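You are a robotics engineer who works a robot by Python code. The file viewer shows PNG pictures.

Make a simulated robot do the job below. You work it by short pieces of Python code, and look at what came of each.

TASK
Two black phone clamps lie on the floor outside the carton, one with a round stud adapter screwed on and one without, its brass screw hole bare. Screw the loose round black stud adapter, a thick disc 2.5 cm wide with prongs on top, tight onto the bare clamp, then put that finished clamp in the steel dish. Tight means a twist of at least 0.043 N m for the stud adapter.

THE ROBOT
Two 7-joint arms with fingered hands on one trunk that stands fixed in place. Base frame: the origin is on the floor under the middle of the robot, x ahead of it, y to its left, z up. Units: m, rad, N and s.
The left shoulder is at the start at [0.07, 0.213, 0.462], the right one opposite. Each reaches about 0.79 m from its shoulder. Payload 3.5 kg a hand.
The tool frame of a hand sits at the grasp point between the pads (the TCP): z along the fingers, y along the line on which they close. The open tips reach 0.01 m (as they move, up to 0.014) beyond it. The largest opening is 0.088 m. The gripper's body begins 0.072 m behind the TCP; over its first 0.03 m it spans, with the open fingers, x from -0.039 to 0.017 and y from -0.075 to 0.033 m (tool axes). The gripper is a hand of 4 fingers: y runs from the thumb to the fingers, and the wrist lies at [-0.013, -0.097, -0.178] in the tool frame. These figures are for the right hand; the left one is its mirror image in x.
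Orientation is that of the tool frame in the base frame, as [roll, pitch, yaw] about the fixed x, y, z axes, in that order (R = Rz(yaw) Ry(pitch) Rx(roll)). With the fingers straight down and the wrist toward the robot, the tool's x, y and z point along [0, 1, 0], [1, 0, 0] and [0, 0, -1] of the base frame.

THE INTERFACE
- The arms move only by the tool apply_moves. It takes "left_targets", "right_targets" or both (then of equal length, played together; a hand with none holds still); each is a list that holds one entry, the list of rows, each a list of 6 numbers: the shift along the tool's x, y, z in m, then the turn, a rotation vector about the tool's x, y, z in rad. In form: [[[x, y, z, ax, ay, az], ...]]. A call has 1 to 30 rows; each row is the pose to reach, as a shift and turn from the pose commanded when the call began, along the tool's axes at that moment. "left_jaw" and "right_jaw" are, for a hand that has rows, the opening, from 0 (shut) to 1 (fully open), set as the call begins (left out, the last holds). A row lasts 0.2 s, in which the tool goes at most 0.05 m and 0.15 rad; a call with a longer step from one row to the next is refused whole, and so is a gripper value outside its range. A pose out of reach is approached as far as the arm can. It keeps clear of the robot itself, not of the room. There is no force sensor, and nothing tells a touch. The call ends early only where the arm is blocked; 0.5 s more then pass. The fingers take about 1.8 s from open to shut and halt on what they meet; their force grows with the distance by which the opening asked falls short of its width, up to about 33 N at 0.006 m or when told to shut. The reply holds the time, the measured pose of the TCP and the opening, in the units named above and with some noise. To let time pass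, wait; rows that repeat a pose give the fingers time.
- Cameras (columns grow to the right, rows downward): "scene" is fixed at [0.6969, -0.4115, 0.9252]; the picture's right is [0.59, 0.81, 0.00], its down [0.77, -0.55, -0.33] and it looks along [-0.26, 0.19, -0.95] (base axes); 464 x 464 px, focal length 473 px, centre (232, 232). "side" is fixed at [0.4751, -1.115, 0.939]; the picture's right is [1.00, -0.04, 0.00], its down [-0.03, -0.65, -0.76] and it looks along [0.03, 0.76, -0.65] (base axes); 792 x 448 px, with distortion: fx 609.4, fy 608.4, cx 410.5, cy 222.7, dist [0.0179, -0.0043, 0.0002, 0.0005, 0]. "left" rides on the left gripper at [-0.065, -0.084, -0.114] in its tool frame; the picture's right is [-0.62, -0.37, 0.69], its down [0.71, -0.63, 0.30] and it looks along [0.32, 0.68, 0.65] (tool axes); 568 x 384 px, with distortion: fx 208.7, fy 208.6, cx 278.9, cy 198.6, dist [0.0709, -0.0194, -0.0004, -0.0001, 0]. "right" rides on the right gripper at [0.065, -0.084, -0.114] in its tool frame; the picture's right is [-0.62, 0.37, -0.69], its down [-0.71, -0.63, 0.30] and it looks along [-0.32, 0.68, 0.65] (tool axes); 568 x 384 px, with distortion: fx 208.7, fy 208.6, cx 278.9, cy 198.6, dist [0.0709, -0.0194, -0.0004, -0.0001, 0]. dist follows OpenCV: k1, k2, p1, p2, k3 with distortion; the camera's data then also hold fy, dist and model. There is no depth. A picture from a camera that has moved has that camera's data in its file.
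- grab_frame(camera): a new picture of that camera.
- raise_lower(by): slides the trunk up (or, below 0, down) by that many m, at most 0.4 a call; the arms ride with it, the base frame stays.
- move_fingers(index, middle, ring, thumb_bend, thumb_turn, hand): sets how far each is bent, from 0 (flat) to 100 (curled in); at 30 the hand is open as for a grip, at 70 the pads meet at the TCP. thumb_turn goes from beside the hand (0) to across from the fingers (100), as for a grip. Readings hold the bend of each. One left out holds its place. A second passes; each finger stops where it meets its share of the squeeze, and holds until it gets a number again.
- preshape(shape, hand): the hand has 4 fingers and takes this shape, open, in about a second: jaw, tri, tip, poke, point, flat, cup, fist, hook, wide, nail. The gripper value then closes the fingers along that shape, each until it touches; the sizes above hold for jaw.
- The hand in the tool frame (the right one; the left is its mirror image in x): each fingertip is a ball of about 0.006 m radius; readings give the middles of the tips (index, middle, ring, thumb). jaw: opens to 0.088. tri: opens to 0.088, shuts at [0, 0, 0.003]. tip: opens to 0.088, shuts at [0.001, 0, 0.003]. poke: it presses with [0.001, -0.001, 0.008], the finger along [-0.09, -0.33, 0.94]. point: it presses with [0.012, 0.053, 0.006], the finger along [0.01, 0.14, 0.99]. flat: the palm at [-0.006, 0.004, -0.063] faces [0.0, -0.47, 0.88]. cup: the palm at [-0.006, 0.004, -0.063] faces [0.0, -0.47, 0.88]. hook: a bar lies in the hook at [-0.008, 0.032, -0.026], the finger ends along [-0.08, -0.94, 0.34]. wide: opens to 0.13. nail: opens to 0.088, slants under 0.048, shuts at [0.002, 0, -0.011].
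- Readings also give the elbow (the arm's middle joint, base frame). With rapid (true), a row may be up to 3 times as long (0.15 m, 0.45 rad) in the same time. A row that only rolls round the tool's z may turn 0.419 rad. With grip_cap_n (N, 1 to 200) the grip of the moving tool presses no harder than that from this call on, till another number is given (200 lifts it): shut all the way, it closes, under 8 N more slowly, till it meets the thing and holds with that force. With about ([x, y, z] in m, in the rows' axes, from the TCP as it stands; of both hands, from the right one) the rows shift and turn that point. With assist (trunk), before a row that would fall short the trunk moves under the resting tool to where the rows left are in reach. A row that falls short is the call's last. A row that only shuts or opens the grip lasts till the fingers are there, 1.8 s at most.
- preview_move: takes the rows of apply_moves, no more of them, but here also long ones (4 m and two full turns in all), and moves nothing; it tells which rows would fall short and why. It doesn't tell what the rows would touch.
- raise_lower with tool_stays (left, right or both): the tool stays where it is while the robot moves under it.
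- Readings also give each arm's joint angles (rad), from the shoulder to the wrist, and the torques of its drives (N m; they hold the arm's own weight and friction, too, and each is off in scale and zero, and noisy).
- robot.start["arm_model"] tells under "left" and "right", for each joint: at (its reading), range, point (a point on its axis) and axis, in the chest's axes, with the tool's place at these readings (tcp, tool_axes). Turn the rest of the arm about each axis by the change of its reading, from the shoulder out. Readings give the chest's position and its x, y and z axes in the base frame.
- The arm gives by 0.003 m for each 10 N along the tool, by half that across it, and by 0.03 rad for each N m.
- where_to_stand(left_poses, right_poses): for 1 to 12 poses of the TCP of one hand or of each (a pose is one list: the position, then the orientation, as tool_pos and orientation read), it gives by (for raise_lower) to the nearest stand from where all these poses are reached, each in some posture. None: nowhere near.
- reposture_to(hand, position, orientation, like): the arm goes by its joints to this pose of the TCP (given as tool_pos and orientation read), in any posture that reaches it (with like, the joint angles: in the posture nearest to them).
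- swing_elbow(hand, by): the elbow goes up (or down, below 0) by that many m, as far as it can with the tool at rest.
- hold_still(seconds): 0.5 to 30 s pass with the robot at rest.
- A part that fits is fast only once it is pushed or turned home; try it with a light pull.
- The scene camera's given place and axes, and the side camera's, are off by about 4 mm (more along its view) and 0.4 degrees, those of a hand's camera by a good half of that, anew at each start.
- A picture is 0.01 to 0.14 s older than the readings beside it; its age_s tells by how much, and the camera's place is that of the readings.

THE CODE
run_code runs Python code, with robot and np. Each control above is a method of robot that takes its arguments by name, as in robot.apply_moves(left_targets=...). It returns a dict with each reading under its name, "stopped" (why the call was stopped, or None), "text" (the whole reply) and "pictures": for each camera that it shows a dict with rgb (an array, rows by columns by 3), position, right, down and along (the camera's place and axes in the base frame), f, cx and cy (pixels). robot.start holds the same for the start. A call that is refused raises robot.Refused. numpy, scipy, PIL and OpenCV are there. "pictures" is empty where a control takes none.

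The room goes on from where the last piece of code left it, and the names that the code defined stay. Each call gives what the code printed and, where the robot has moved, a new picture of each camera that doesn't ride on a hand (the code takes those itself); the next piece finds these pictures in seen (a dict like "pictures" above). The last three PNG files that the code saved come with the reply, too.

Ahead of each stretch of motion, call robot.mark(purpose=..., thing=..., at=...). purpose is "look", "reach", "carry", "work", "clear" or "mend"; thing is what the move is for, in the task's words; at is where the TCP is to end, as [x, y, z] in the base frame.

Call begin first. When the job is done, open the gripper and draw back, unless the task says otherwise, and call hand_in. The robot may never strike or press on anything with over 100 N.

Request:
begin()

```text
The code runs in /workdir/runs/start0.
clock: 0.0
left_tool_pos: [0.5531, -0.0099, 0.2689]
left_orientation: [-3.141, -0.001, 1.571]
left_opening: 0.0875
left_shape: jaw
left_bend: [30.0, 30.0, 30.0, 30.0, 97.0]
left_fingertips: [[-0.0055, 0.0491, 0.0017], [0.0095, 0.0498, 0.0024], [0.023, 0.0491, 0.0007], [0.0002, -0.0502, 0.0013]]
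left_joint angles: [2.21, -0.07, 0.841, 1.602, 0.843, 0.03, 0.093]
left_joint torques: [14.11, 3.9, 3.34, -3.88, 0.09, 0.63, 0.0]
left_elbow: [0.3151, 0.1695, 0.6201]
right_tool_pos: [0.2962, -0.4118, 0.2926]
right_orientation: [-3.14, -0.001, 1.57]
right_opening: 0.0876
right_shape: jaw
right_bend: [30.0, 30.0, 30.0, 30.0, 97.0]
right_fingertips: [[0.0051, 0.0489, 0.0012], [-0.0086, 0.0498, 0.003], [-0.0233, 0.0506, 0.0007], [-0.0001, -0.0499, 0.001]]
right_joint angles: [2.737, 0.227, -1.297, 2.471, -0.937, -0.031, -1.066]
right_joint torques: [7.93, -4.05, -1.28, -2.88, -0.95, 0.12, 0.05]
right_elbow: [0.1869, -0.308, 0.7171]
trunk travel left (down, up): [-0.025, 0.815]
chest position: [0.0012, -0.0004, 0.4618]
chest axes: [[1.0, 0.0, -0.0026], [0.0, 1.0, 0.0014], [0.0026, -0.0014, 1.0]]
at 0 s; pictures: scene, side
```

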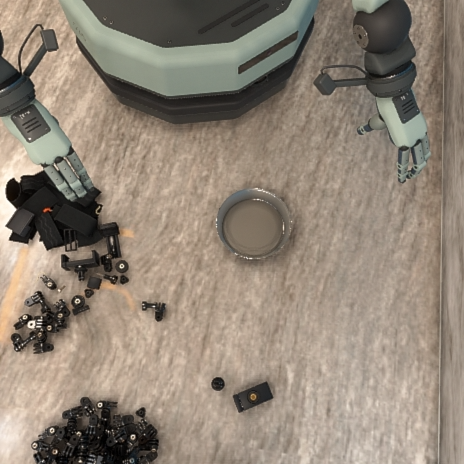

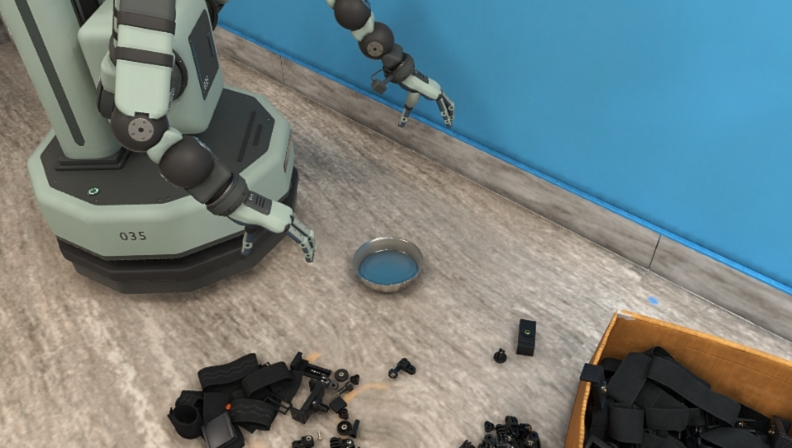

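```python
import numpy as np, cv2
from PIL import Image
print(robot.start.keys())
print(robot.start['arm_model'])
P=robot.start['pictures']
for k,v in P.items():
    print(k,{a:b for a,b in v.items() if a!='rgb'})
def crop(p,x0,y0,x1,y1,s,name):
    im=Image.fromarray(p['rgb'][y0:y1,x0:x1]).resize(((x1-x0)*s,(y1-y0)*s),Image.BICUBIC)
    im.save(name)
crop(P['scene'],195,355,295,430,10,'a.png')
crop(P['side'],470,300,570,380,10,'b.png')
crop(P['scene'],0,160,200,400,4,'c.png')
```

```text
dict_keys(['stopped', 'text', 'clock', 'left_tool_pos', 'left_orientation', 'left_opening', 'left_shape', 'left_bend', 'left_fingertips', 'left_joint angles', 'left_joint torques', 'left_elbow', 'right_tool_pos', 'right_orientation', 'right_opening', 'right_shape', 'right_bend', 'right_fingertips', 'right_joint angles', 'right_joint torques', 'right_elbow', 'trunk travel left (down, up)', 'chest position', 'chest axes', 'pictures', 'arm_model'])
{'left': {'at': [2.20924, -0.06999, 0.84142, 1.60151, 0.84282, 0.02915, 0.0932], 'range': [[-1.15192, 2.96706], [-0.40143, 2.56563], [-2.56563, 2.56563], [0.03491, 2.51327], [-1.46608, 1.46608], [-2.00713, 2.00713], [-3.00197, 3.00197]], 'point': [[0.0688, 0.146, 0.0001], [0.0688, 0.2135, 0.0], [0.1396, 0.2074, 0.0529], [0.315, 0.1716, 0.1598], [0.412, 0.0045, 0.0475], [0.4541, 0.0046, -0.0113], [0.4874, 0.0046, -0.0551]], 'axis': [[0.0, -1.0, 0.0014], [-0.598, 0.0011, 0.8015], [-0.7995, 0.0692, -0.5966], [0.4833, 0.664, -0.5706], [0.8101, -0.092, 0.579], [-0.0737, -0.9958, -0.0551], [-0.605, 0.0008, 0.7962]], 'slides': [False, False, False, False, False, False, False], 'tcp': [0.5517, -0.0082, -0.1888], 'tool_axes': [[-0.0004, 1.0, -0.0013], [1.0, 0.0004, 0.004], [0.004, -0.0013, -1.0]]}, 'right': {'at': [2.7365, 0.22742, -1.29608, 2.47121, -0.93759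, -0.03072, -1.0657], 'range': [[-1.15192, 2.96706], [-0.40143, 2.56563], [-2.56563, 2.56563], [0.03491, 2.51327], [-1.46608, 1.46608], [-2.00713, 2.00713], [-3.00197, 3.00197]], 'point': [[0.0688, -0.1448, 0.0005], [0.0688, -0.2123, 0.0006], [0.1026, -0.2321, 0.08], [0.1862, -0.3055, 0.2564], [0.1532, -0.4211, 0.068], [0.1978, -0.4231, 0.0111], [0.2311, -0.4232, -0.0327]], 'axis': [[0.0, -1.0, 0.0014], [0.9201, -0.0005, -0.3918], [0.3817, -0.2242, 0.8967], [0.9095, 0.2639, -0.3211], [-0.3662, 0.8744, -0.3185], [-0.6968, -0.4845, -0.5289], [0.6052, -0.0014, -0.796]], 'slides': [False, False, False, False, False, False, False], 'tcp': [0.2954, -0.4108, -0.1663], 'tool_axes': [[0.0003, 1.0, -0.0015], [1.0, -0.0003, 0.0043], [0.0043, -0.0015, -1.0]]}}
scene {'position': array([ 0.6969, -0.4115,  0.9252]), 'right': array([0.5861, 0.8102, 0.    ]), 'down': array([ 0.7662, -0.5543, -0.3252]), 'along': array([-0.2635,  0.1906, -0.9456]), 'f': 472.7, 'cx': 232.0, 'cy': 232.0, 'age_s': 0.083}
right {'position': array([ 0.214 , -0.3461,  0.4065]), 'right': array([ 0.3675, -0.6223,  0.6912]), 'down': array([-0.6322, -0.7122, -0.305 ]), 'along': array([ 0.682 , -0.3249, -0.6552]), 'f': 208.7, 'cx': 278.9, 'cy': 198.6, 'fy': 208.6, 'dist': array([ 0.0709, -0.0194, -0.0004, -0.0001,  0.    ]), 'model': 'radial', 'age_s': 0.073}
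left {'position': array([ 0.4693, -0.0734,  0.3834]), 'right': array([-0.3696, -0.6185, -0.6935]), 'down': array([-0.63  ,  0.7154, -0.3022]), 'along': array([ 0.683 ,  0.3251, -0.654 ]), 'f': 208.7, 'cx': 278.9, 'cy': 198.6, 'fy': 208.6, 'dist': array([ 0.0709, -0.0194, -0.0004, -0.0001,  0.    ]), 'model': 'radial', 'age_s': 0.069}
side {'position': array([ 0.4751, -1.115 ,  0.939 ]), 'right': array([ 0.999, -0.045,  0.   ]), 'down': array([-0.0293, -0.6494, -0.7599]), 'along': array([ 0.0342,  0.7591, -0.6501]), 'f': 609.4, 'cx': 410.5, 'cy': 222.7, 'fy': 608.4, 'dist': array([ 0.0179, -0.0043,  0.0002,  0.0005,  0.    ]), 'model': 'radial', 'age_s': 0.076}
at 0 s; pictures: a.png, b.png, c.png
```

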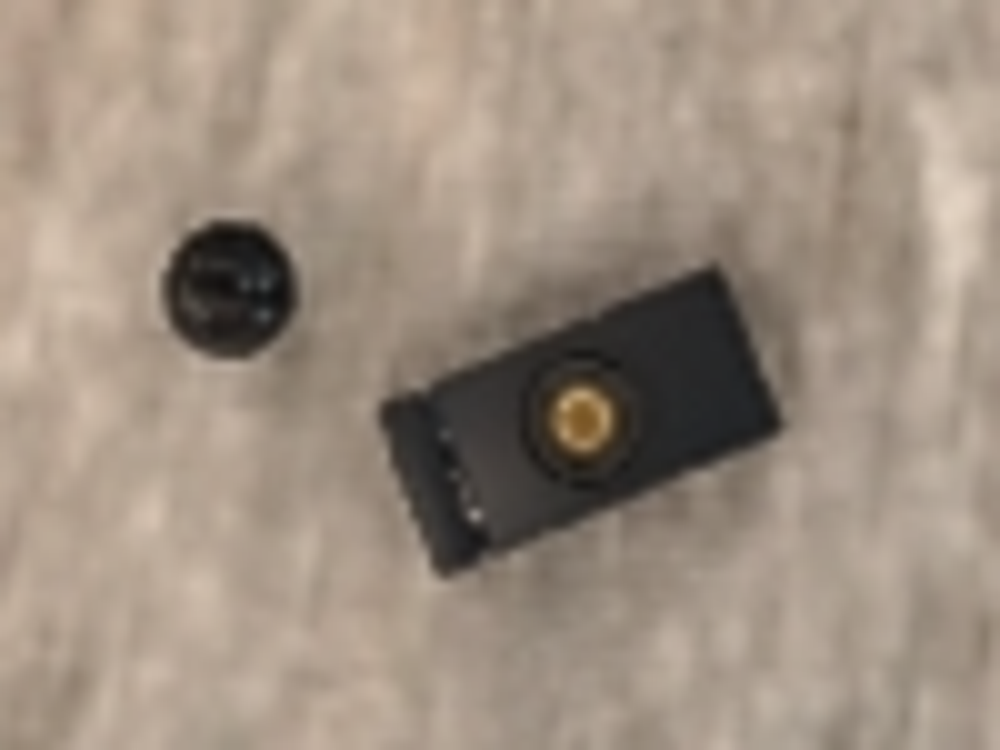

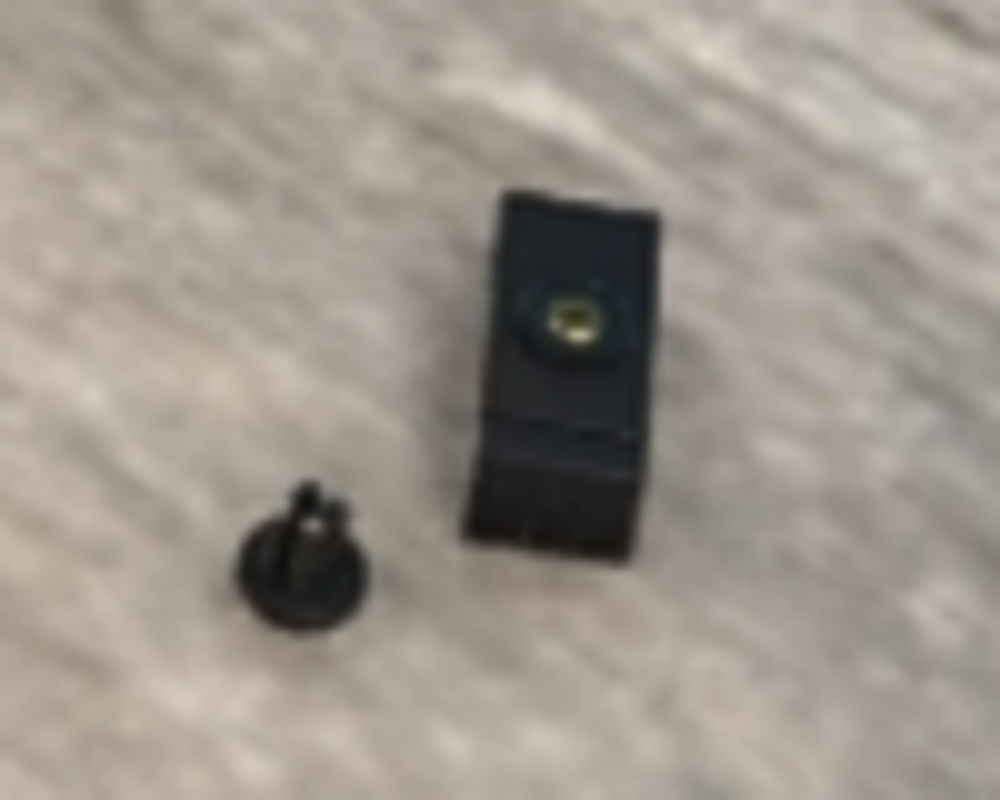

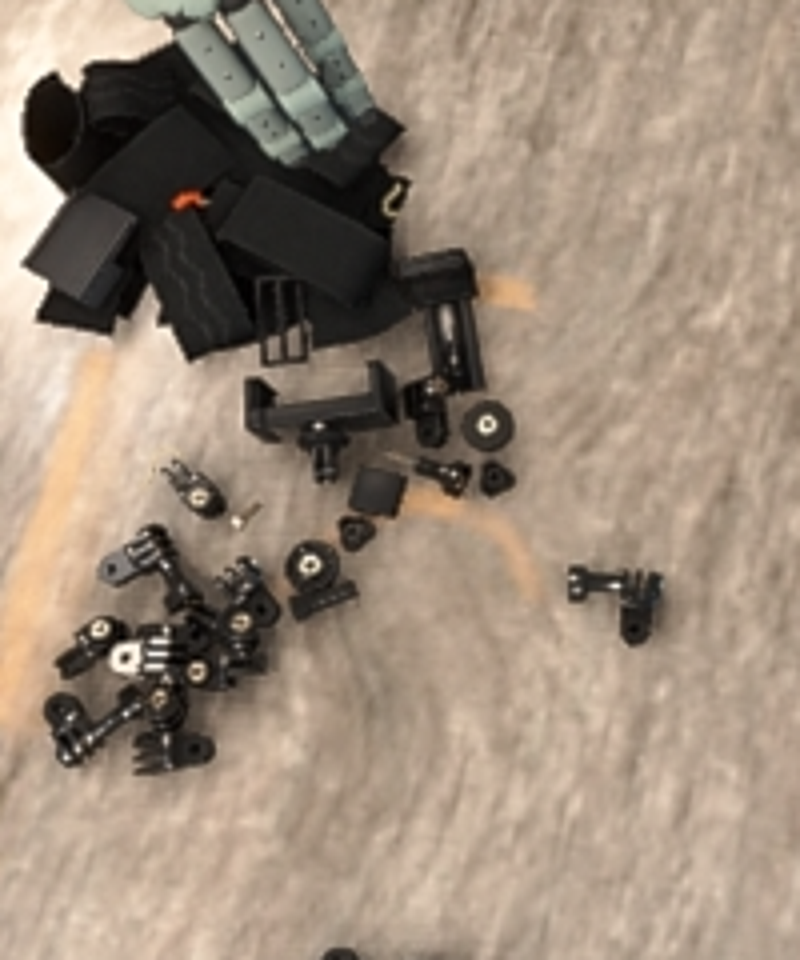

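```python
from scipy.spatial.transform import Rotation as Rot
def K_of(p):
    return np.array([[p['f'],0,p['cx']],[0,p.get('fy',p['f']),p['cy']],[0,0,1.]])
def ray(p,u,v):
    d=p.get('dist',np.zeros(5))
    n=cv2.undistortPoints(np.array([[[u,v]]],float),K_of(p),np.array(d,float))[0,0]
    r=n[0]*np.array(p['right'])+n[1]*np.array(p['down'])+np.array(p['along'])
    return np.array(p['position']),r/np.linalg.norm(r)
def onz(p,u,v,z):
    o,r=ray(p,u,v); return o+r*(z-o[2])/r[2]
def proj(p,X):
    X=np.atleast_2d(X)-np.array(p['position'])
    C=np.stack([X@p['right'],X@p['down'],X@p['along']],1)
    uv,_=cv2.projectPoints(C.astype(float),np.zeros(3),np.zeros(3),K_of(p),np.array(p.get('dist',np.zeros(5)),float))
    return uv[:,0]
def tri(obs):
    A=np.zeros((3,3));b=np.zeros(3);rs=[]
    for p,u,v in obs:
        o,r=ray(p,u,v);M=np.eye(3)-np.outer(r,r);A+=M;b+=M@o;rs.append((o,M))
    X=np.linalg.solve(A,b)
    return X,[round(float(np.linalg.norm(M@(X-o))),4) for o,M in rs]
def c2(x0,y0,s,u,v): return x0+(u+.5)/s-.5, y0+(v+.5)/s-.5
sc,sd=P['scene'],P['side']
np.set_printoptions(precision=4,suppress=True)
A=lambda u,v:(sc,)+c2(195,355,10,u,v)
B=lambda u,v:(sd,)+c2(470,300,10,u,v)
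print('hole',tri([A(582,418),B(575,320)]))
print('c1',tri([A(718,263),B(503,190)]))
print('c2',tri([A(785,428),B(662,212)]))
print('c3',tri([A(378,405),B(478,450)]))
print('c4',tri([A(442,580),B(640,472)]))
print('disc',tri([A(231,289),B(302,570)]))
print('prong',tri([A(231,289),B(320,495)]))
print('floor',onz(*B(463,542),0),onz(*B(632,562),0))
print('dish',tri([(sc,255,224),(sd,388,259)]),onz(sc,255,226,0),onz(sd,388,270,0))
Image.fromarray(P['left']['rgb']).resize((1136,768),Image.BICUBIC).save('a.png')
Image.fromarray(P['right']['rgb']).resize((1136,768),Image.BICUBIC).save('b.png')
crop(P['side'],340,220,792,448,3,'c.png')
```

```text
hole (array([ 0.7243, -0.3845,  0.0355]), [0.0035, 0.0035])
c1 (array([ 0.7177, -0.3487,  0.0314]), [0.0036, 0.0036])
c2 (array([ 0.747 , -0.356 ,  0.0319]), [0.0036, 0.0036])
c3 (array([ 0.7012, -0.4126,  0.0337]), [0.0034, 0.0034])
c4 (array([ 0.7305, -0.4202,  0.035 ]), [0.0025, 0.0025])
disc (array([ 0.669 , -0.4226,  0.0129]), [0.0033, 0.0033])
prong (array([ 0.67  , -0.4224,  0.035 ]), [0.0036, 0.0036])
floor [ 0.7063 -0.409   0.    ] [ 0.7373 -0.4149  0.    ]
dish (array([ 0.4676, -0.1889,  0.0482]), [0.002, 0.002]) [ 0.4564 -0.1785  0.    ] [ 0.4685 -0.1745  0.    ]
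at 0 s; pictures: a.png, b.png, c.png
```

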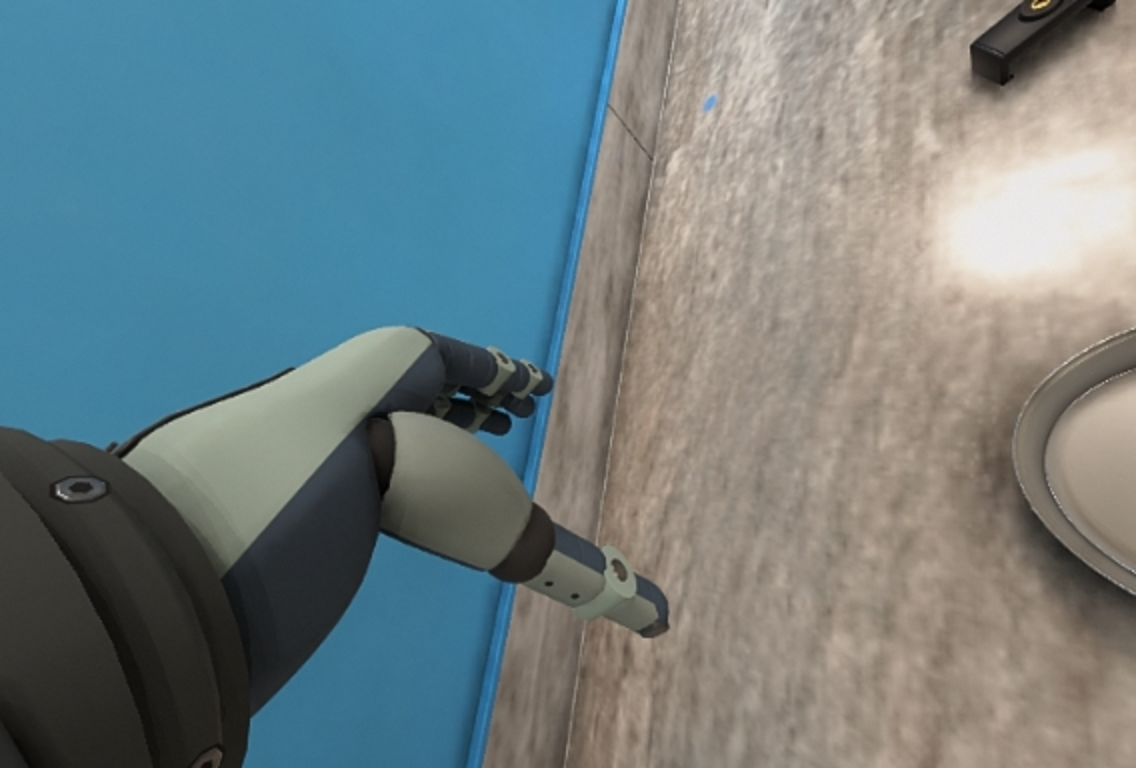

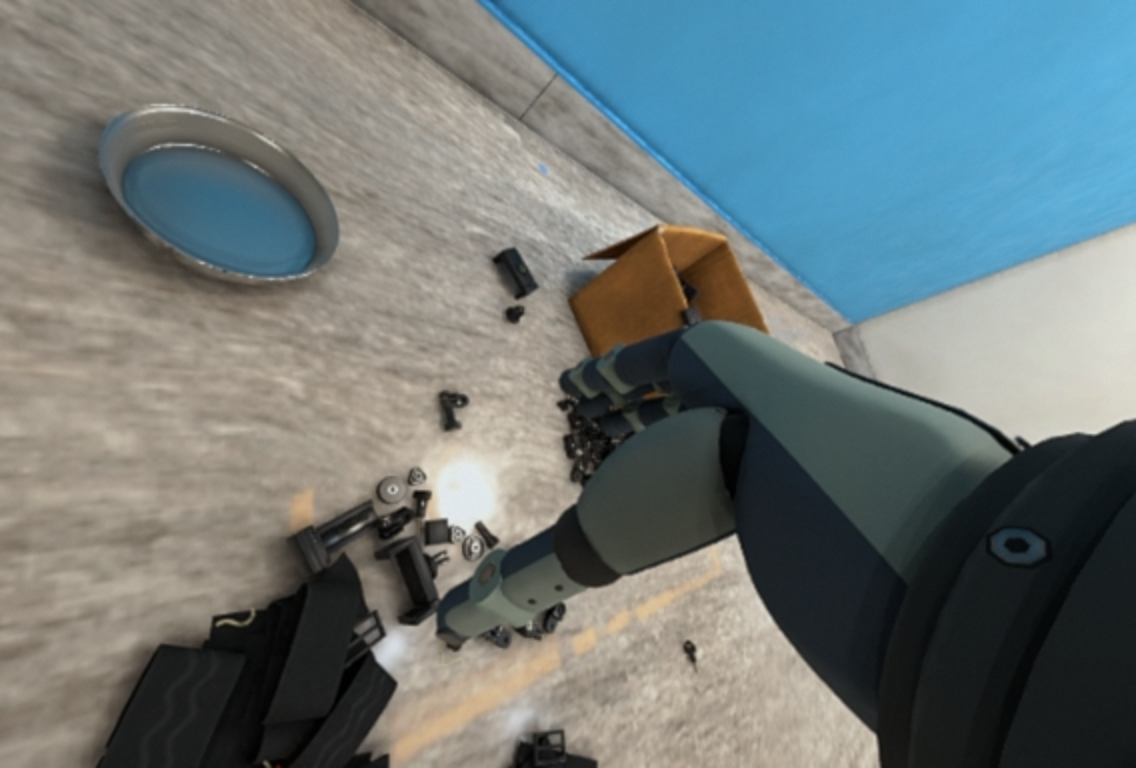

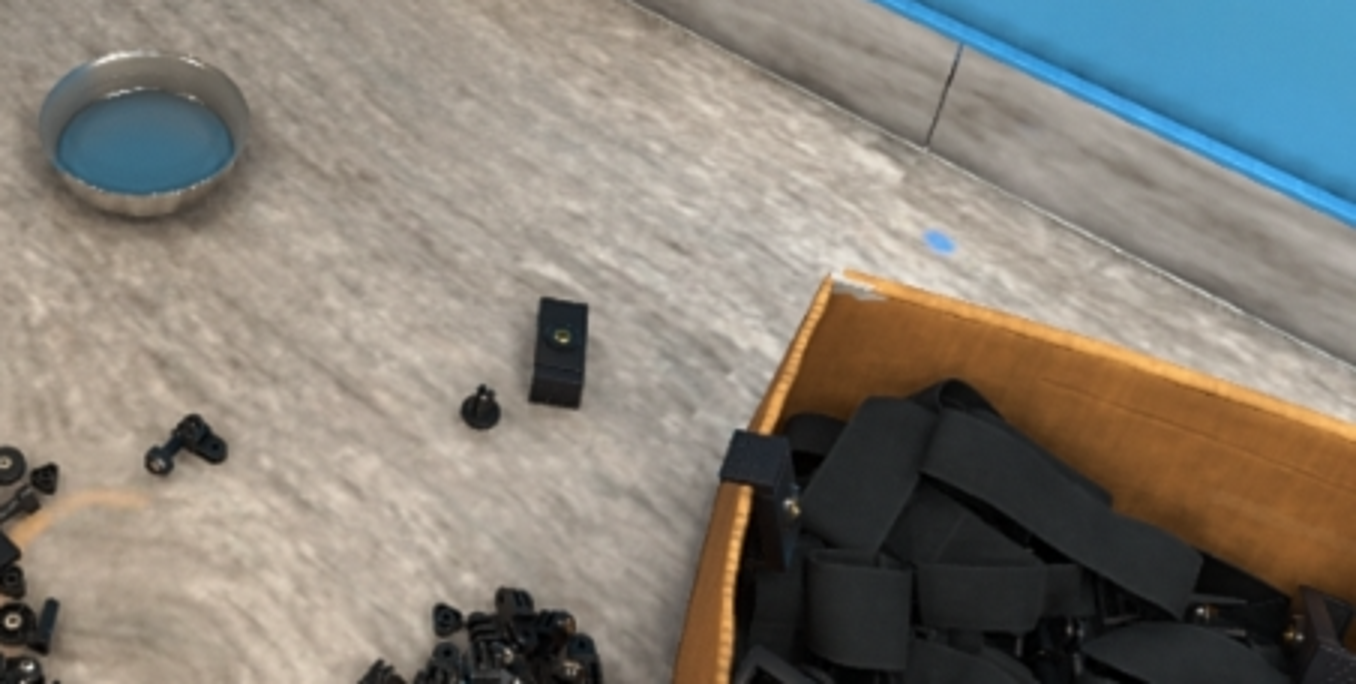

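```python
from scipy.optimize import least_squares, minimize
AM=robot.start['arm_model']
def fk(h,q,chest=np.array([0.0012,-0.0004,0.4618]),CA=np.array(robot.start['chest axes']).T,full=False):
    m=AM[h];T=np.eye(4);pts=[];axs=[]
    for i in range(7):
        a=np.array(m['axis'][i]);a=a/np.linalg.norm(a);p=np.array(m['point'][i])
        pts.append(chest+CA@(T[:3,:3]@p+T[:3,3]));axs.append(CA@T[:3,:3]@a)
        R=Rot.from_rotvec(a*(q[i]-m['at'][i])).as_matrix()
        Ti=np.eye(4);Ti[:3,:3]=R;Ti[:3,3]=p-R@p
        T=T@Ti
    pos=chest+CA@(T[:3,:3]@np.array(m['tcp'])+T[:3,3])
    R=CA@T[:3,:3]@np.array(m['tool_axes']).T
    return (pos,R,np.array(pts),np.array(axs)) if full else (pos,R)
for h in ['left','right']:
    print(fk(h,robot.start[h+'_joint angles'],full=True))
h='right'
rg=np.array(AM[h]['range'])
sh=fk(h,AM[h]['at'],full=True)[2][1]
best=None
for t in range(10):
    q0=np.random.uniform(rg[:,0],rg[:,1])
    r=minimize(lambda q:-np.linalg.norm(fk(h,q)[0]-sh),q0,bounds=rg)
    print(r.fun,r.x)
print(robot.start['text'])
def Rdown(yaw_deg,tilt_deg=0):
    # yaw: direction of tool y in the base; tilt: fingers lean toward tool y
    R0=np.array([[0,1,0],[1,0,0],[0,0,-1.]]).T
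    return Rot.from_euler('z',yaw_deg,degrees=True).as_matrix()@R0@Rot.from_euler('x',-tilt_deg,degrees=True).as_matrix()
def eul(R): return list(Rot.from_matrix(R).as_euler('xyz'))
for tilt in [0,10,20,30]:
    for pos in [[0.724,-0.383,0.02],[0.669,-0.4226,0.012]]:
        try:
            r=robot.where_to_stand(right_poses=[pos+eul(Rdown(-14.5,tilt))]);print(tilt,pos,r['text'])
        except Exception as e: print(e)
```

```text
(array([ 0.5526, -0.0081,  0.2718]), array([[-0.0003,  1.    ,  0.0027],
       [ 1.    ,  0.0003,  0.0009],
       [ 0.0009,  0.0027, -1.    ]]), array([[0.07  , 0.1456, 0.4619],
       [0.07  , 0.2131, 0.4619],
       [0.1409, 0.2069, 0.5147],
       [0.3165, 0.171 , 0.6212],
       [0.4133, 0.0041, 0.5084],
       [0.4552, 0.0043, 0.4495],
       [0.4885, 0.0044, 0.4056]]), array([[ 0.    , -1.    ,  0.    ],
       [-0.5965, -0.    ,  0.8026],
       [-0.8006,  0.07  , -0.5951],
       [ 0.4821,  0.6651, -0.5703],
       [ 0.8113, -0.0932,  0.5771],
       [-0.0737, -0.9956, -0.0571],
       [-0.604 , -0.0009,  0.797 ]]))
(array([ 0.296 , -0.4114,  0.2943]), array([[ 0.0007,  1.    ,  0.0014],
       [ 1.    , -0.0007, -0.0012],
       [-0.0012,  0.0014, -1.    ]]), array([[ 0.07  , -0.1452,  0.4619],
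       [ 0.07  , -0.2127,  0.4619],
       [ 0.104 , -0.2326,  0.5412],
       [ 0.1879, -0.3061,  0.7174],
       [ 0.1544, -0.4216,  0.529 ],
       [ 0.1989, -0.4237,  0.472 ],
       [ 0.2321, -0.4238,  0.4281]]), array([[ 0.    , -1.    ,  0.    ],
       [ 0.9192,  0.    , -0.3937],
       [ 0.3836, -0.225 ,  0.8957],
       [ 0.909 ,  0.2635, -0.323 ],
       [-0.3664,  0.8747, -0.3172],
       [-0.6986, -0.4838, -0.5271],
       [ 0.6029, -0.0014, -0.7978]]))
-0.7947065324707014 [-0.3542  0.127   1.3081  0.196  -0.0001 -0.0616  2.7398]
-0.7946876778431523 [ 1.1552 -0.0199 -1.2586  0.1957 -0.0001  0.2576 -0.4024]
-0.7946882199321008 [ 1.642   1.5146  2.0102  0.1961  0.0002  0.2576 -0.4009]
-0.7946859625150348 [-0.1952  1.857   1.7964  0.196   0.      0.2576 -0.4019]
-0.7946943046093663 [-0.5627  0.8997  1.1861  0.1961 -0.0001  0.2577 -0.4026]
-0.7946900929735023 [-1.0935  1.1327  2.2986  0.196   0.      0.2576 -0.4024]
-0.7946934555989599 [ 2.0281  0.6407 -0.1294  0.1959 -0.     -0.0616  2.7382]
-0.7946925928860735 [ 0.3327  0.164  -0.6314  0.1957 -0.0002  0.2576 -0.4025]
-0.7946925541551437 [ 1.0957  0.1936 -0.1121  0.1959 -0.0001  0.2577 -0.4021]
-0.7946751722352211 [ 1.14    2.0993 -0.7005  0.1957 -0.0001  0.2576 -0.4024]
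clock: 0.0
left_tool_pos: [0.5531, -0.0099, 0.2689]
left_orientation: [-3.141, -0.001, 1.571]
left_opening: 0.0875
left_shape: jaw
left_bend: [30.0, 30.0, 30.0, 30.0, 97.0]
left_fingertips: [[-0.0055, 0.0491, 0.0017], [0.0095, 0.0498, 0.0024], [0.023, 0.0491, 0.0007], [0.0002, -0.0502, 0.0013]]
left_joint angles: [2.21, -0.07, 0.841, 1.602, 0.843, 0.03, 0.093]
left_joint torques: [14.11, 3.9, 3.34, -3.88, 0.09, 0.63, 0.0]
left_elbow: [0.3151, 0.1695, 0.6201]
right_tool_pos: [0.2962, -0.4118, 0.2926]
right_orientation: [-3.14, -0.001, 1.57]
right_opening: 0.0876
right_shape: jaw
right_bend: [30.0, 30.0, 30.0, 30.0, 97.0]
right_fingertips: [[0.0051, 0.0489, 0.0012], [-0.0086, 0.0498, 0.003], [-0.0233, 0.0506, 0.0007], [-0.0001, -0.0499, 0.001]]
right_joint angles: [2.737, 0.227, -1.297, 2.471, -0.937, -0.031, -1.066]
right_joint torques: [7.93, -4.05, -1.28, -2.88, -0.95, 0.12, 0.05]
right_elbow: [0.1869, -0.308, 0.7171]
trunk travel left (down, up): [-0.025, 0.815]
chest position: [0.0012, -0.0004, 0.4618]
chest axes: [[1.0, 0.0, -0.0026], [0.0, 1.0, 0.0014], [0.0026, -0.0014, 1.0]]
0 [0.724, -0.383, 0.02] by: None
0 [0.669, -0.4226, 0.012] by: None
10 [0.724, -0.383, 0.02] by: None
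10 [0.669, -0.4226, 0.012] by: None
20 [0.724, -0.383, 0.02] by: None
20 [0.669, -0.4226, 0.012] by: None
30 [0.724, -0.383, 0.02] by: None
30 [0.669, -0.4226, 0.012] by: None
at 0 s; pictures: scene, side
```

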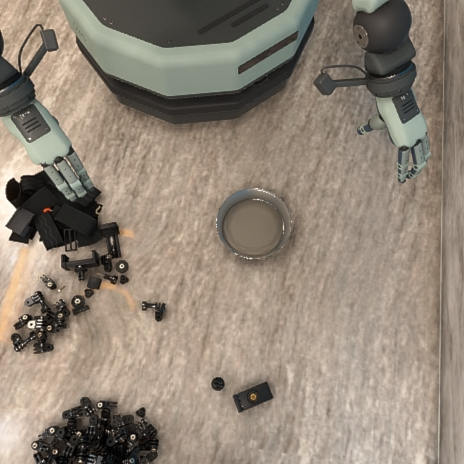

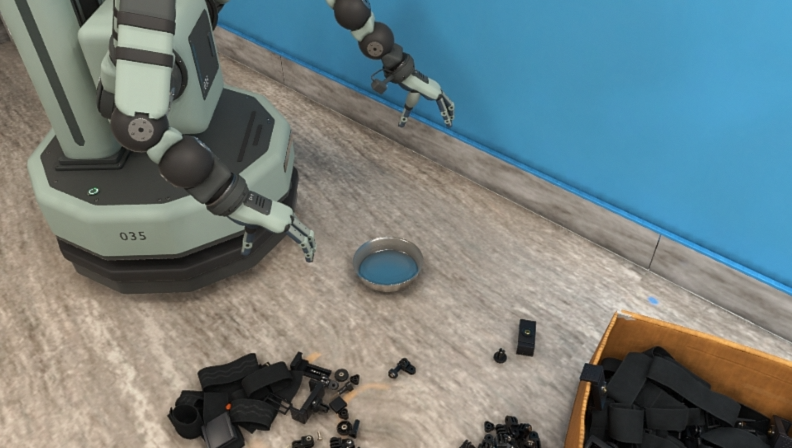

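```python
def Rof(e): return Rot.from_euler('xyz',e).as_matrix()
cmd={h:(np.array(robot.start[h+'_tool_pos']),Rof(robot.start[h+'_orientation'])) for h in ['left','right']}
def row(h,p,R):
    p0,R0=cmd[h]
    return [float(x) for x in list(R0.T@(np.array(p)-p0))+list(Rot.from_matrix(R0.T@R).as_rotvec())]
for tilt in [0,15,30]:
    for pos in [[0.724,-0.383,0.025],[0.669,-0.4226,0.015],[0.6,-0.38,0.015]]:
        R=Rdown(-17,tilt)
        r=robot.preview_move(right_targets=[[row('right',np.array(pos)+[-0.05,0,0.1],R),row('right',pos,R)]])
        print(tilt,pos,r['text'])
print(r.keys())
print(Rdown(-17,30))
```

```text
0 [0.724, -0.383, 0.025] right hand would fall short: row 2 (row 2: the arm is stretched; short by 0.056 m and 0.0 rad; no clear posture reaches the last pose from here; with assist the robot looks for a place from which the rows are in reach)
right fingertips at the last pose, as now bent (base frame): [[0.773, -0.392, 0.025], [0.77, -0.406, 0.024], [0.766, -0.419, 0.027], [0.677, -0.368, 0.026]]
0 [0.669, -0.4226, 0.015] right hand would fall short: row 2 (row 2: the arm is stretched; short by 0.012 m and 0.0 rad; no clear posture reaches the last pose from here; with assist the robot looks for a place from which the rows are in reach)
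right fingertips at the last pose, as now bent (base frame): [[0.718, -0.432, 0.015], [0.715, -0.445, 0.014], [0.711, -0.459, 0.017], [0.622, -0.408, 0.015]]
0 [0.6, -0.38, 0.015] every row is in reach
right fingertips at the last pose, as now bent (base frame): [[0.649, -0.389, 0.014], [0.646, -0.403, 0.014], [0.642, -0.416, 0.017], [0.553, -0.365, 0.015]]
15 [0.724, -0.383, 0.025] right hand would fall short: row 2 (row 2: the arm is stretched; short by 0.021 m and 0.0 rad; no clear posture reaches the last pose from here; with assist the robot looks for a place from which the rows are in reach)
right fingertips at the last pose, as now bent (base frame): [[0.772, -0.392, 0.037], [0.769, -0.405, 0.037], [0.764, -0.419, 0.04], [0.679, -0.368, 0.013]]
15 [0.669, -0.4226, 0.015] every row is in reach
right fingertips at the last pose, as now bent (base frame): [[0.717, -0.431, 0.027], [0.714, -0.445, 0.027], [0.709, -0.458, 0.03], [0.624, -0.408, 0.003]]
15 [0.6, -0.38, 0.015] every row is in reach
right fingertips at the last pose, as now bent (base frame): [[0.648, -0.389, 0.027], [0.645, -0.402, 0.027], [0.64, -0.416, 0.029], [0.555, -0.366, 0.002]]
30 [0.724, -0.383, 0.025] right hand would fall short: row 2 (row 2: the arm is stretched; short by 0.011 m and 0.0 rad; no clear posture reaches the last pose from here; with assist the robot looks for a place from which the rows are in reach)
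right fingertips at the last pose, as now bent (base frame): [[0.768, -0.39, 0.049], [0.765, -0.404, 0.049], [0.759, -0.417, 0.052], [0.684, -0.37, 0.001]]
30 [0.669, -0.4226, 0.015] every row is in reach
right fingertips at the last pose, as now bent (base frame): [[0.713, -0.43, 0.039], [0.71, -0.444, 0.039], [0.705, -0.457, 0.042], [0.629, -0.41, -0.009]]
30 [0.6, -0.38, 0.015] every row is in reach
right fingertips at the last pose, as now bent (base frame): [[0.644, -0.387, 0.039], [0.641, -0.401, 0.039], [0.635, -0.414, 0.041], [0.56, -0.367, -0.01]]
dict_keys(['stopped', 'text', 'every row is in reach', 'right fingertips at the last pose, as now bent (base frame)', 'pictures'])
[[ 0.2924  0.8282  0.4782]
 [ 0.9563 -0.2532 -0.1462]
 [ 0.      0.5    -0.866 ]]
at 0 s; pictures: scene, side
```

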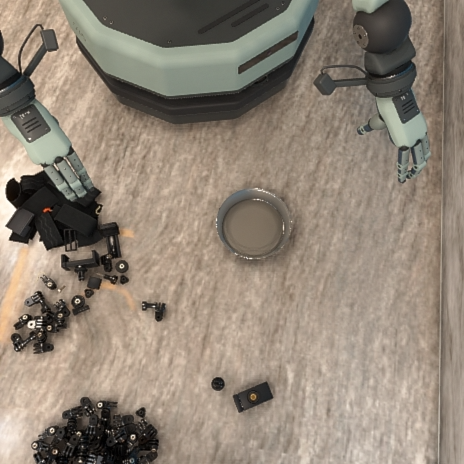

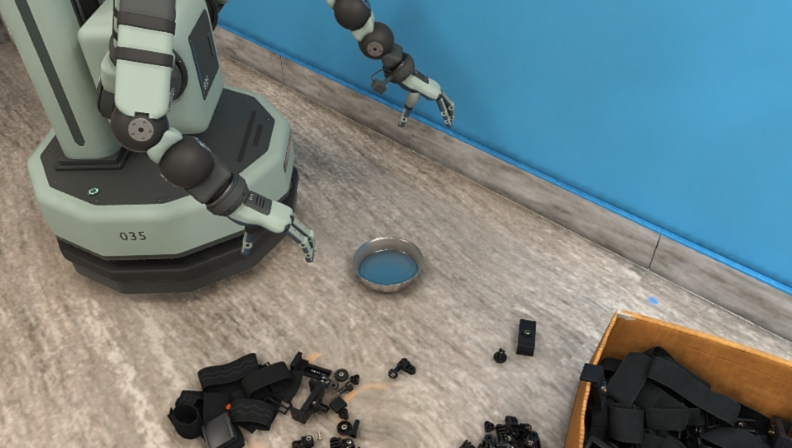

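```python
def ortho(p,z=0,x0=0.1,x1=1.0,y0=-0.7,y1=0.35,res=0.001):
    xs=np.arange(x1,x0,-res);ys=np.arange(y1,y0,-res)
    X,Y=np.meshgrid(xs,ys,indexing='ij')
    W=np.stack([X.ravel(),Y.ravel(),np.full(X.size,z)],1)
    uv=proj(p,W).reshape(X.shape+(2,)).astype(np.float32)
    im=cv2.remap(p['rgb'],uv[...,0],uv[...,1],cv2.INTER_CUBIC)
    return im
def grid(im,x0=0.1,x1=1.0,y0=-0.7,y1=0.35,res=0.001,step=0.1):
    im=im.copy()
    for x in np.arange(np.ceil(x0/step)*step,x1,step):
        r=int(round((x1-x)/res));cv2.line(im,(0,r),(im.shape[1],r),(255,255,0),1);cv2.putText(im,'%.2f'%x,(2,r-2),0,0.4,(255,0,0))
    for y in np.arange(np.ceil(y0/step)*step,y1,step):
        c=int(round((y1-y)/res));cv2.line(im,(c,0),(c,im.shape[0]),(255,255,0),1);cv2.putText(im,'%.2f'%y,(c+2,12),0,0.4,(255,0,0))
    return im
Image.fromarray(grid(ortho(sc))).save('a.png')
Image.fromarray(grid(ortho(sd))).save('b.png')
crop(P['left'],470,0,568,60,10,'c.png')
print('wall',onz(sc,440,100,0),onz(sc,438,400,0),onz(sd,650,268,0),onz(sd,283,80,0))
print('carton corner',tri([(sd,617,311),(P['right'],329,113)]), onz(P['right'],284,150,0))
```

```text
wall [0.4593 0.3482 0.    ] [ 0.9273 -0.1092  0.    ] [ 1.0378 -0.1935  0.    ] [0.1415 0.7161 0.    ]
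carton corner (array([ 0.8449, -0.4611,  0.1777]), [0.0024, 0.0024]) [ 0.8139 -0.4713  0.    ]
at 0 s; pictures: a.png, b.png, c.png
```

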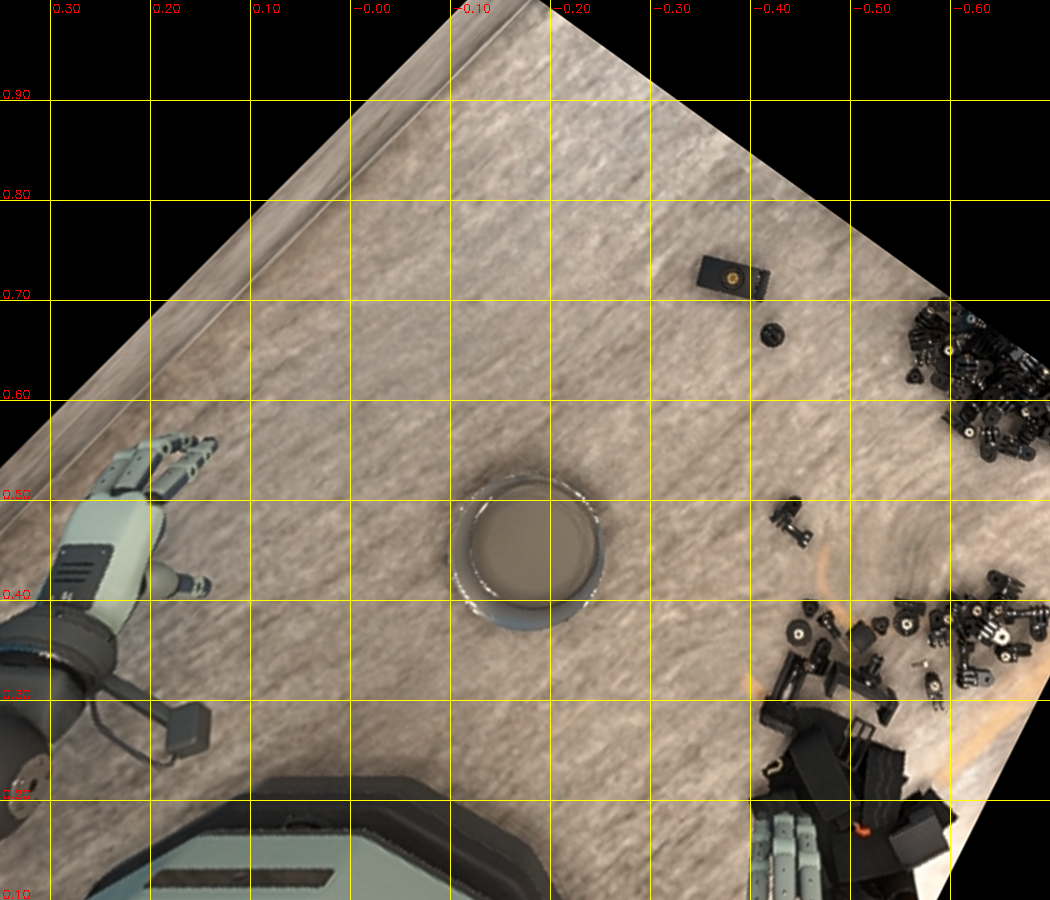

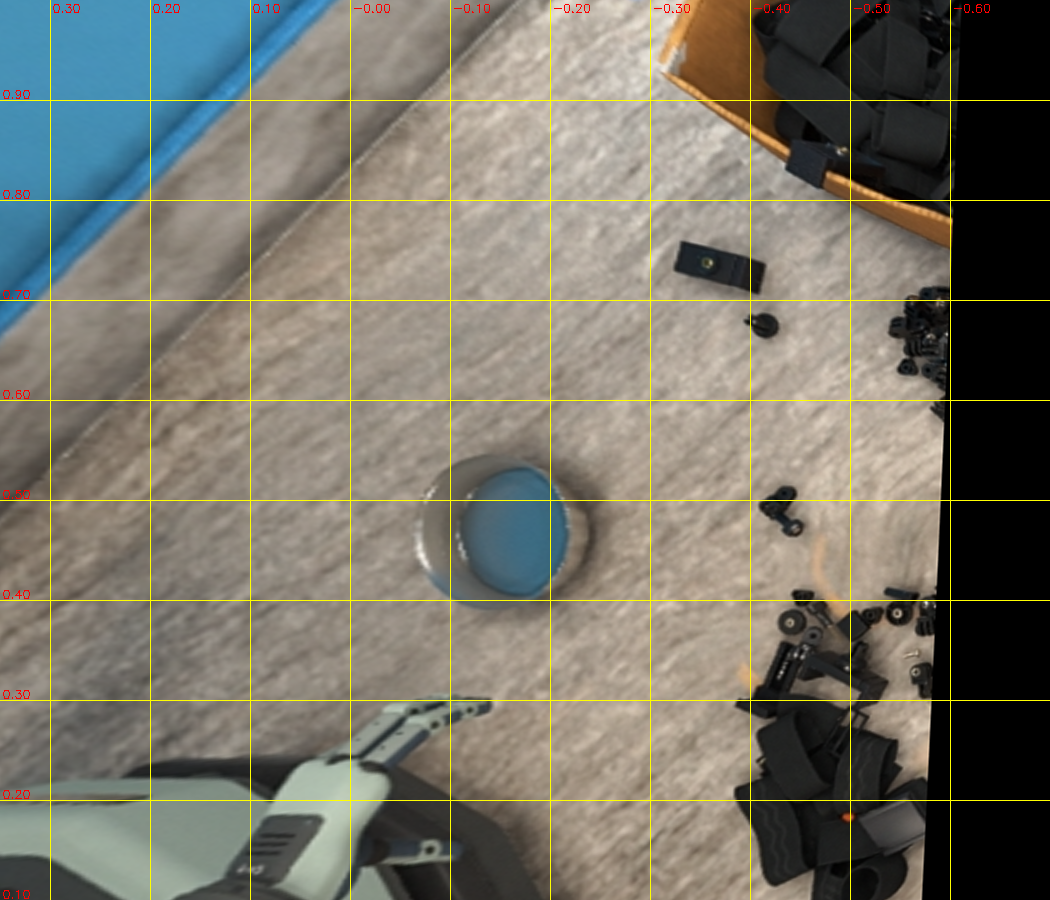

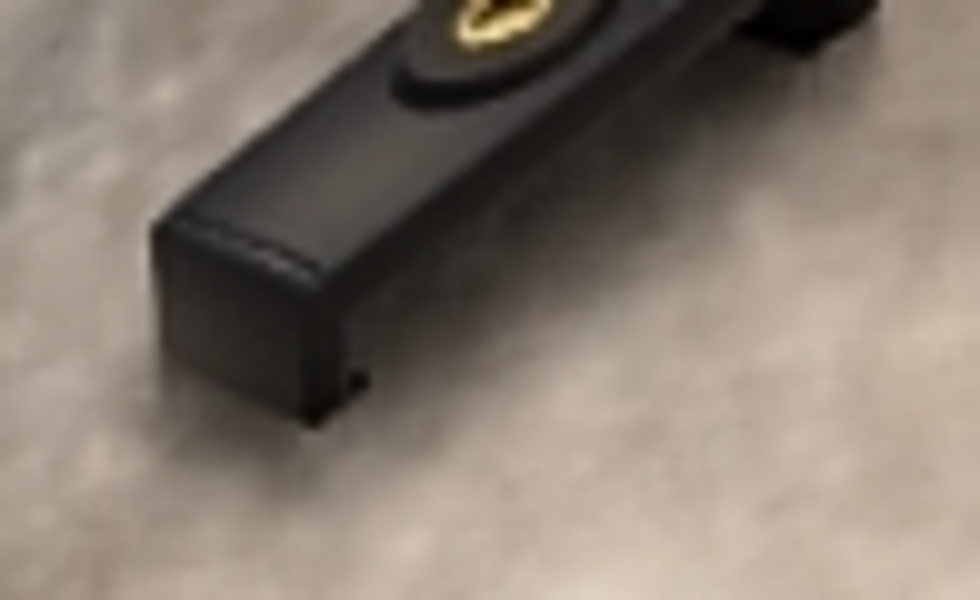

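```python
def cropg(p,x0,y0,x1,y1,s,name=None,g=0.5,rgb=None):
    a=(p['rgb'] if rgb is None else rgb)[y0:y1,x0:x1].astype(np.float32)/255
    a=cv2.resize(a,None,fx=s,fy=s,interpolation=cv2.INTER_CUBIC).clip(0,1)**g
    a=(a*255).astype(np.uint8)
    if name: Image.fromarray(a).save(name)
    return a
def avg(cam,n=6):
    ps=[robot.grab_frame(camera=cam)['pictures'][cam] for i in range(n)]
    p=dict(ps[-1]);p['rgb']=np.mean([q['rgb'] for q in ps],0).round().astype(np.uint8)
    for k in ['position','right','down','along']: p[k]=np.mean([q[k] for q in ps],0)
    return p
L0=avg('left');R0=avg('right');SC0=avg('scene');SD0=avg('side')
cropg(L0,470,0,568,60,10,'a.png',0.45)
cropg(R0,230,110,290,170,14,'b.png',0.45)
cropg(SD0,485,310,545,370,14,'c.png',0.45)
print(robot.grab_frame(camera='left').keys())
```

```text
dict_keys(['stopped', 'text', 'taken', 'pictures'])
at 0 s; pictures: a.png, b.png, c.png
```

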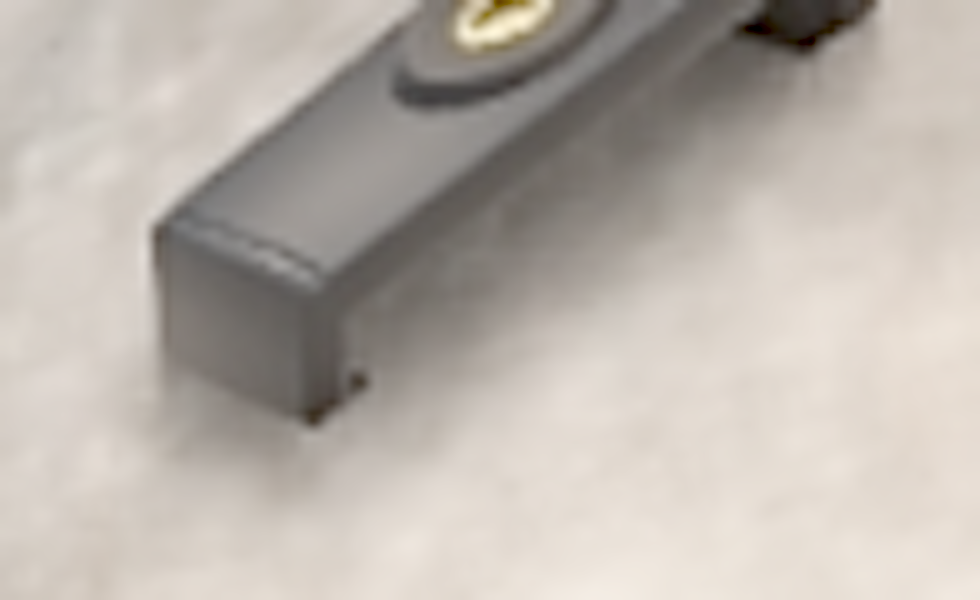

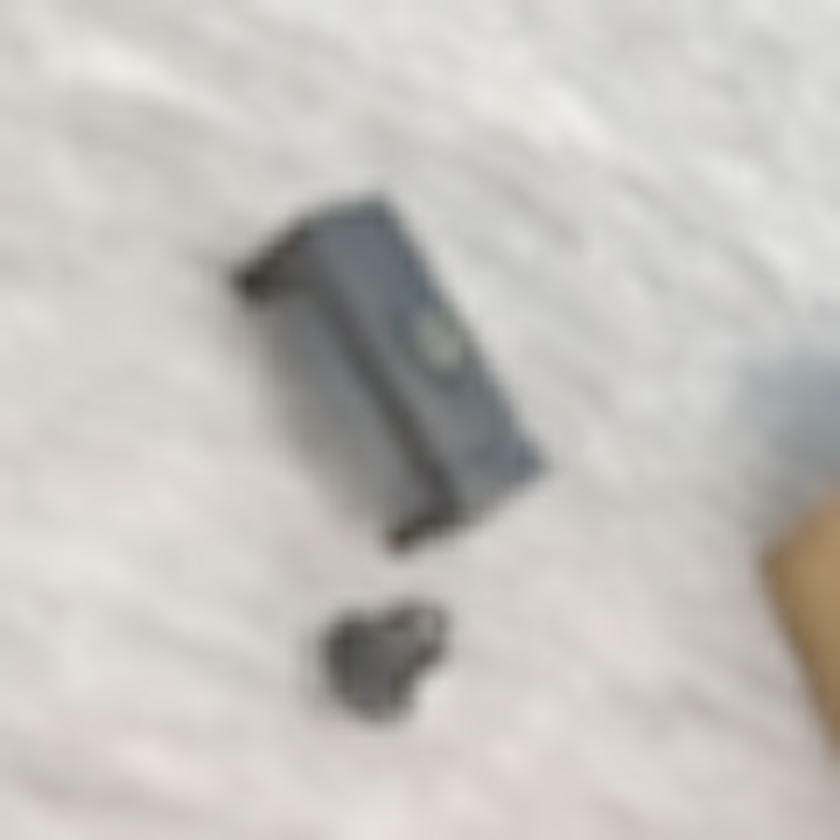

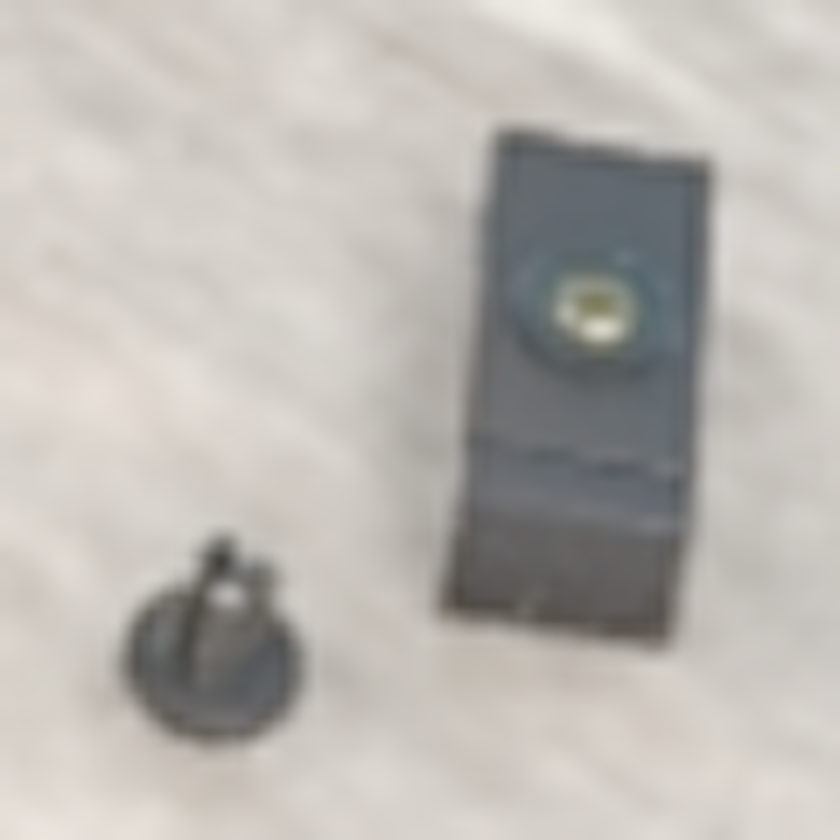

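```python
def adj(p,d):
    q=dict(p);R=Rot.from_rotvec(d[3:6]).as_matrix()
    q['position']=np.array(p['position'])+d[:3]
    for k in ['right','down','along']: q[k]=R@np.array(p[k])
    return q
def cl_pt(x,l,w,z):
    cx,cy,a=x[:3]
    return np.array([cx+l*np.cos(a)+w*np.sin(a),cy+l*np.sin(a)-w*np.cos(a),z])
# x: cx,cy,ang,Lplus,Lminus,W/2,H,Hboss
obs=[]
a_=lambda u,v:c2(195,355,10,u,v); b_=lambda u,v:c2(485,310,14,u,v); l_=lambda u,v:c2(470,0,10,u,v); r_=lambda u,v:c2(230,110,14,u,v)
obs+=[(0,'hole',a_(582,418)),(0,(1,-1,1),a_(718,263)),(0,(1,1,1),a_(785,428)),(0,(-1,-1,1),a_(378,405)),(0,(-1,1,1),a_(442,580))]
obs+=[(1,'hole',b_(594,310)),(1,(1,-1,1),b_(497,127)),(1,(1,1,1),b_(714,157)),(1,(-1,1,1),b_(690,525)),(1,(-1,-1,0),b_(440,612)),(1,(-1,1,0),b_(672,647))]
obs+=[(2,'hole',l_(505,10)),(2,(1,1,1),l_(152,235)),(2,(1,-1,1),l_(315,297)),(2,(1,-1,0),l_(312,428))]
obs+=[(3,'hole',r_(440,343)),(3,(1,1,1),r_(380,190)),(3,(-1,1,1),r_(552,467)),(3,(1,-1,0),r_(228,283)),(3,(-1,-1,0),r_(395,555))]
cams=[SC0,SD0,L0,R0];sig=[(.004,.007),(.004,.007),(.0023,.004),(.0023,.004)]
def res(x):
    r=[]
    cs=[adj(c,x[8+6*i:14+6*i]) for i,c in enumerate(cams)]
    for i,k,uv in obs:
        X=cl_pt(x,0,0,x[7]) if k=='hole' else cl_pt(x,x[3] if k[0]>0 else -x[4],k[1]*x[5],x[6]*k[2])
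        r+=list((proj(cs[i],X)[0]-uv)/0.5)
    for i in range(4):
        r+=list(x[8+6*i:11+6*i]/sig[i][0]*1.7)+list(x[11+6*i:14+6*i]/sig[i][1]*1.7)
    return np.array(r)
x0=np.r_[0.724,-0.384,1.32,0.035,0.035,0.015,0.028,0.031,np.zeros(24)]
s=least_squares(res,x0);print(s.x[:8],np.degrees(s.x[2]));print(s.x[8:].reshape(4,6));print(s.fun[:2*len(obs)].reshape(-1,2).T)
print(np.sqrt(np.diag(np.linalg.inv(s.jac.T@s.jac)))[:8])
CL=s.x[:8].copy();dSC=s.x[8:14].copy();dSD=s.x[14:20].copy()
cs=[adj(c,s.x[8+6*i:14+6*i]) for i,c in enumerate(cams)]
print('disc',tri([(cs[0],)+a_(231,289),(cs[1],)+b_(213,663),(cs[3],)+r_(368,665)]))
print('prong',tri([(cs[0],)+a_(231,289),(cs[1],)+b_(235,555),(cs[3],)+r_(432,612)]))
# plate lower edge
for z in [0.018,0.02,0.022,0.024]:
    print(z,(proj(cs[2],cl_pt(CL,0.01,-CL[5],z))[0]-[470,0]+.5)*10)
```

```text
[ 0.7294 -0.3789  1.3295  0.0338  0.0322  0.0152  0.0245  0.0292] 76.1756251924869
[[ 0.0024  0.0014 -0.0004  0.0038 -0.0066  0.0001]
 [ 0.     -0.0001  0.0002  0.0006  0.      0.0003]
 [-0.0007 -0.0001 -0.0004  0.0002  0.0011 -0.0008]
 [-0.0001 -0.0003  0.0001 -0.0002  0.     -0.0006]]
[[-0.4828 -0.1858 -0.1598  0.5973  0.6372  0.0912 -0.6147  0.014   0.5045
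   0.3012 -0.3186  0.4412 -0.2888 -0.7002  0.7776  0.3799  0.5462 -0.3854
  -0.4338  0.0538]
 [ 0.3915  0.1519  0.0231  0.5668 -0.9263 -0.5354 -0.417   0.0395  1.0966
  -0.1996 -0.0299  0.5715 -0.58    0.0971  0.0496 -0.5471 -0.127   0.4714
  -0.4897  0.9551]]
[0.0017 0.0015 0.0077 0.0005 0.0007 0.0003 0.0008 0.0009]
disc (array([ 0.674 , -0.4164,  0.0038]), [0.0004, 0.0003, 0.0006])
prong (array([ 0.6748, -0.4156,  0.0254]), [0.001, 0.0001, 0.001])
0.018 [512.873  179.6548]
0.02 [513.1348 167.7825]
0.022 [513.3914 155.816 ]
0.024 [513.6424 143.7543]
at 0 s; pictures: none, as the robot has not moved
```

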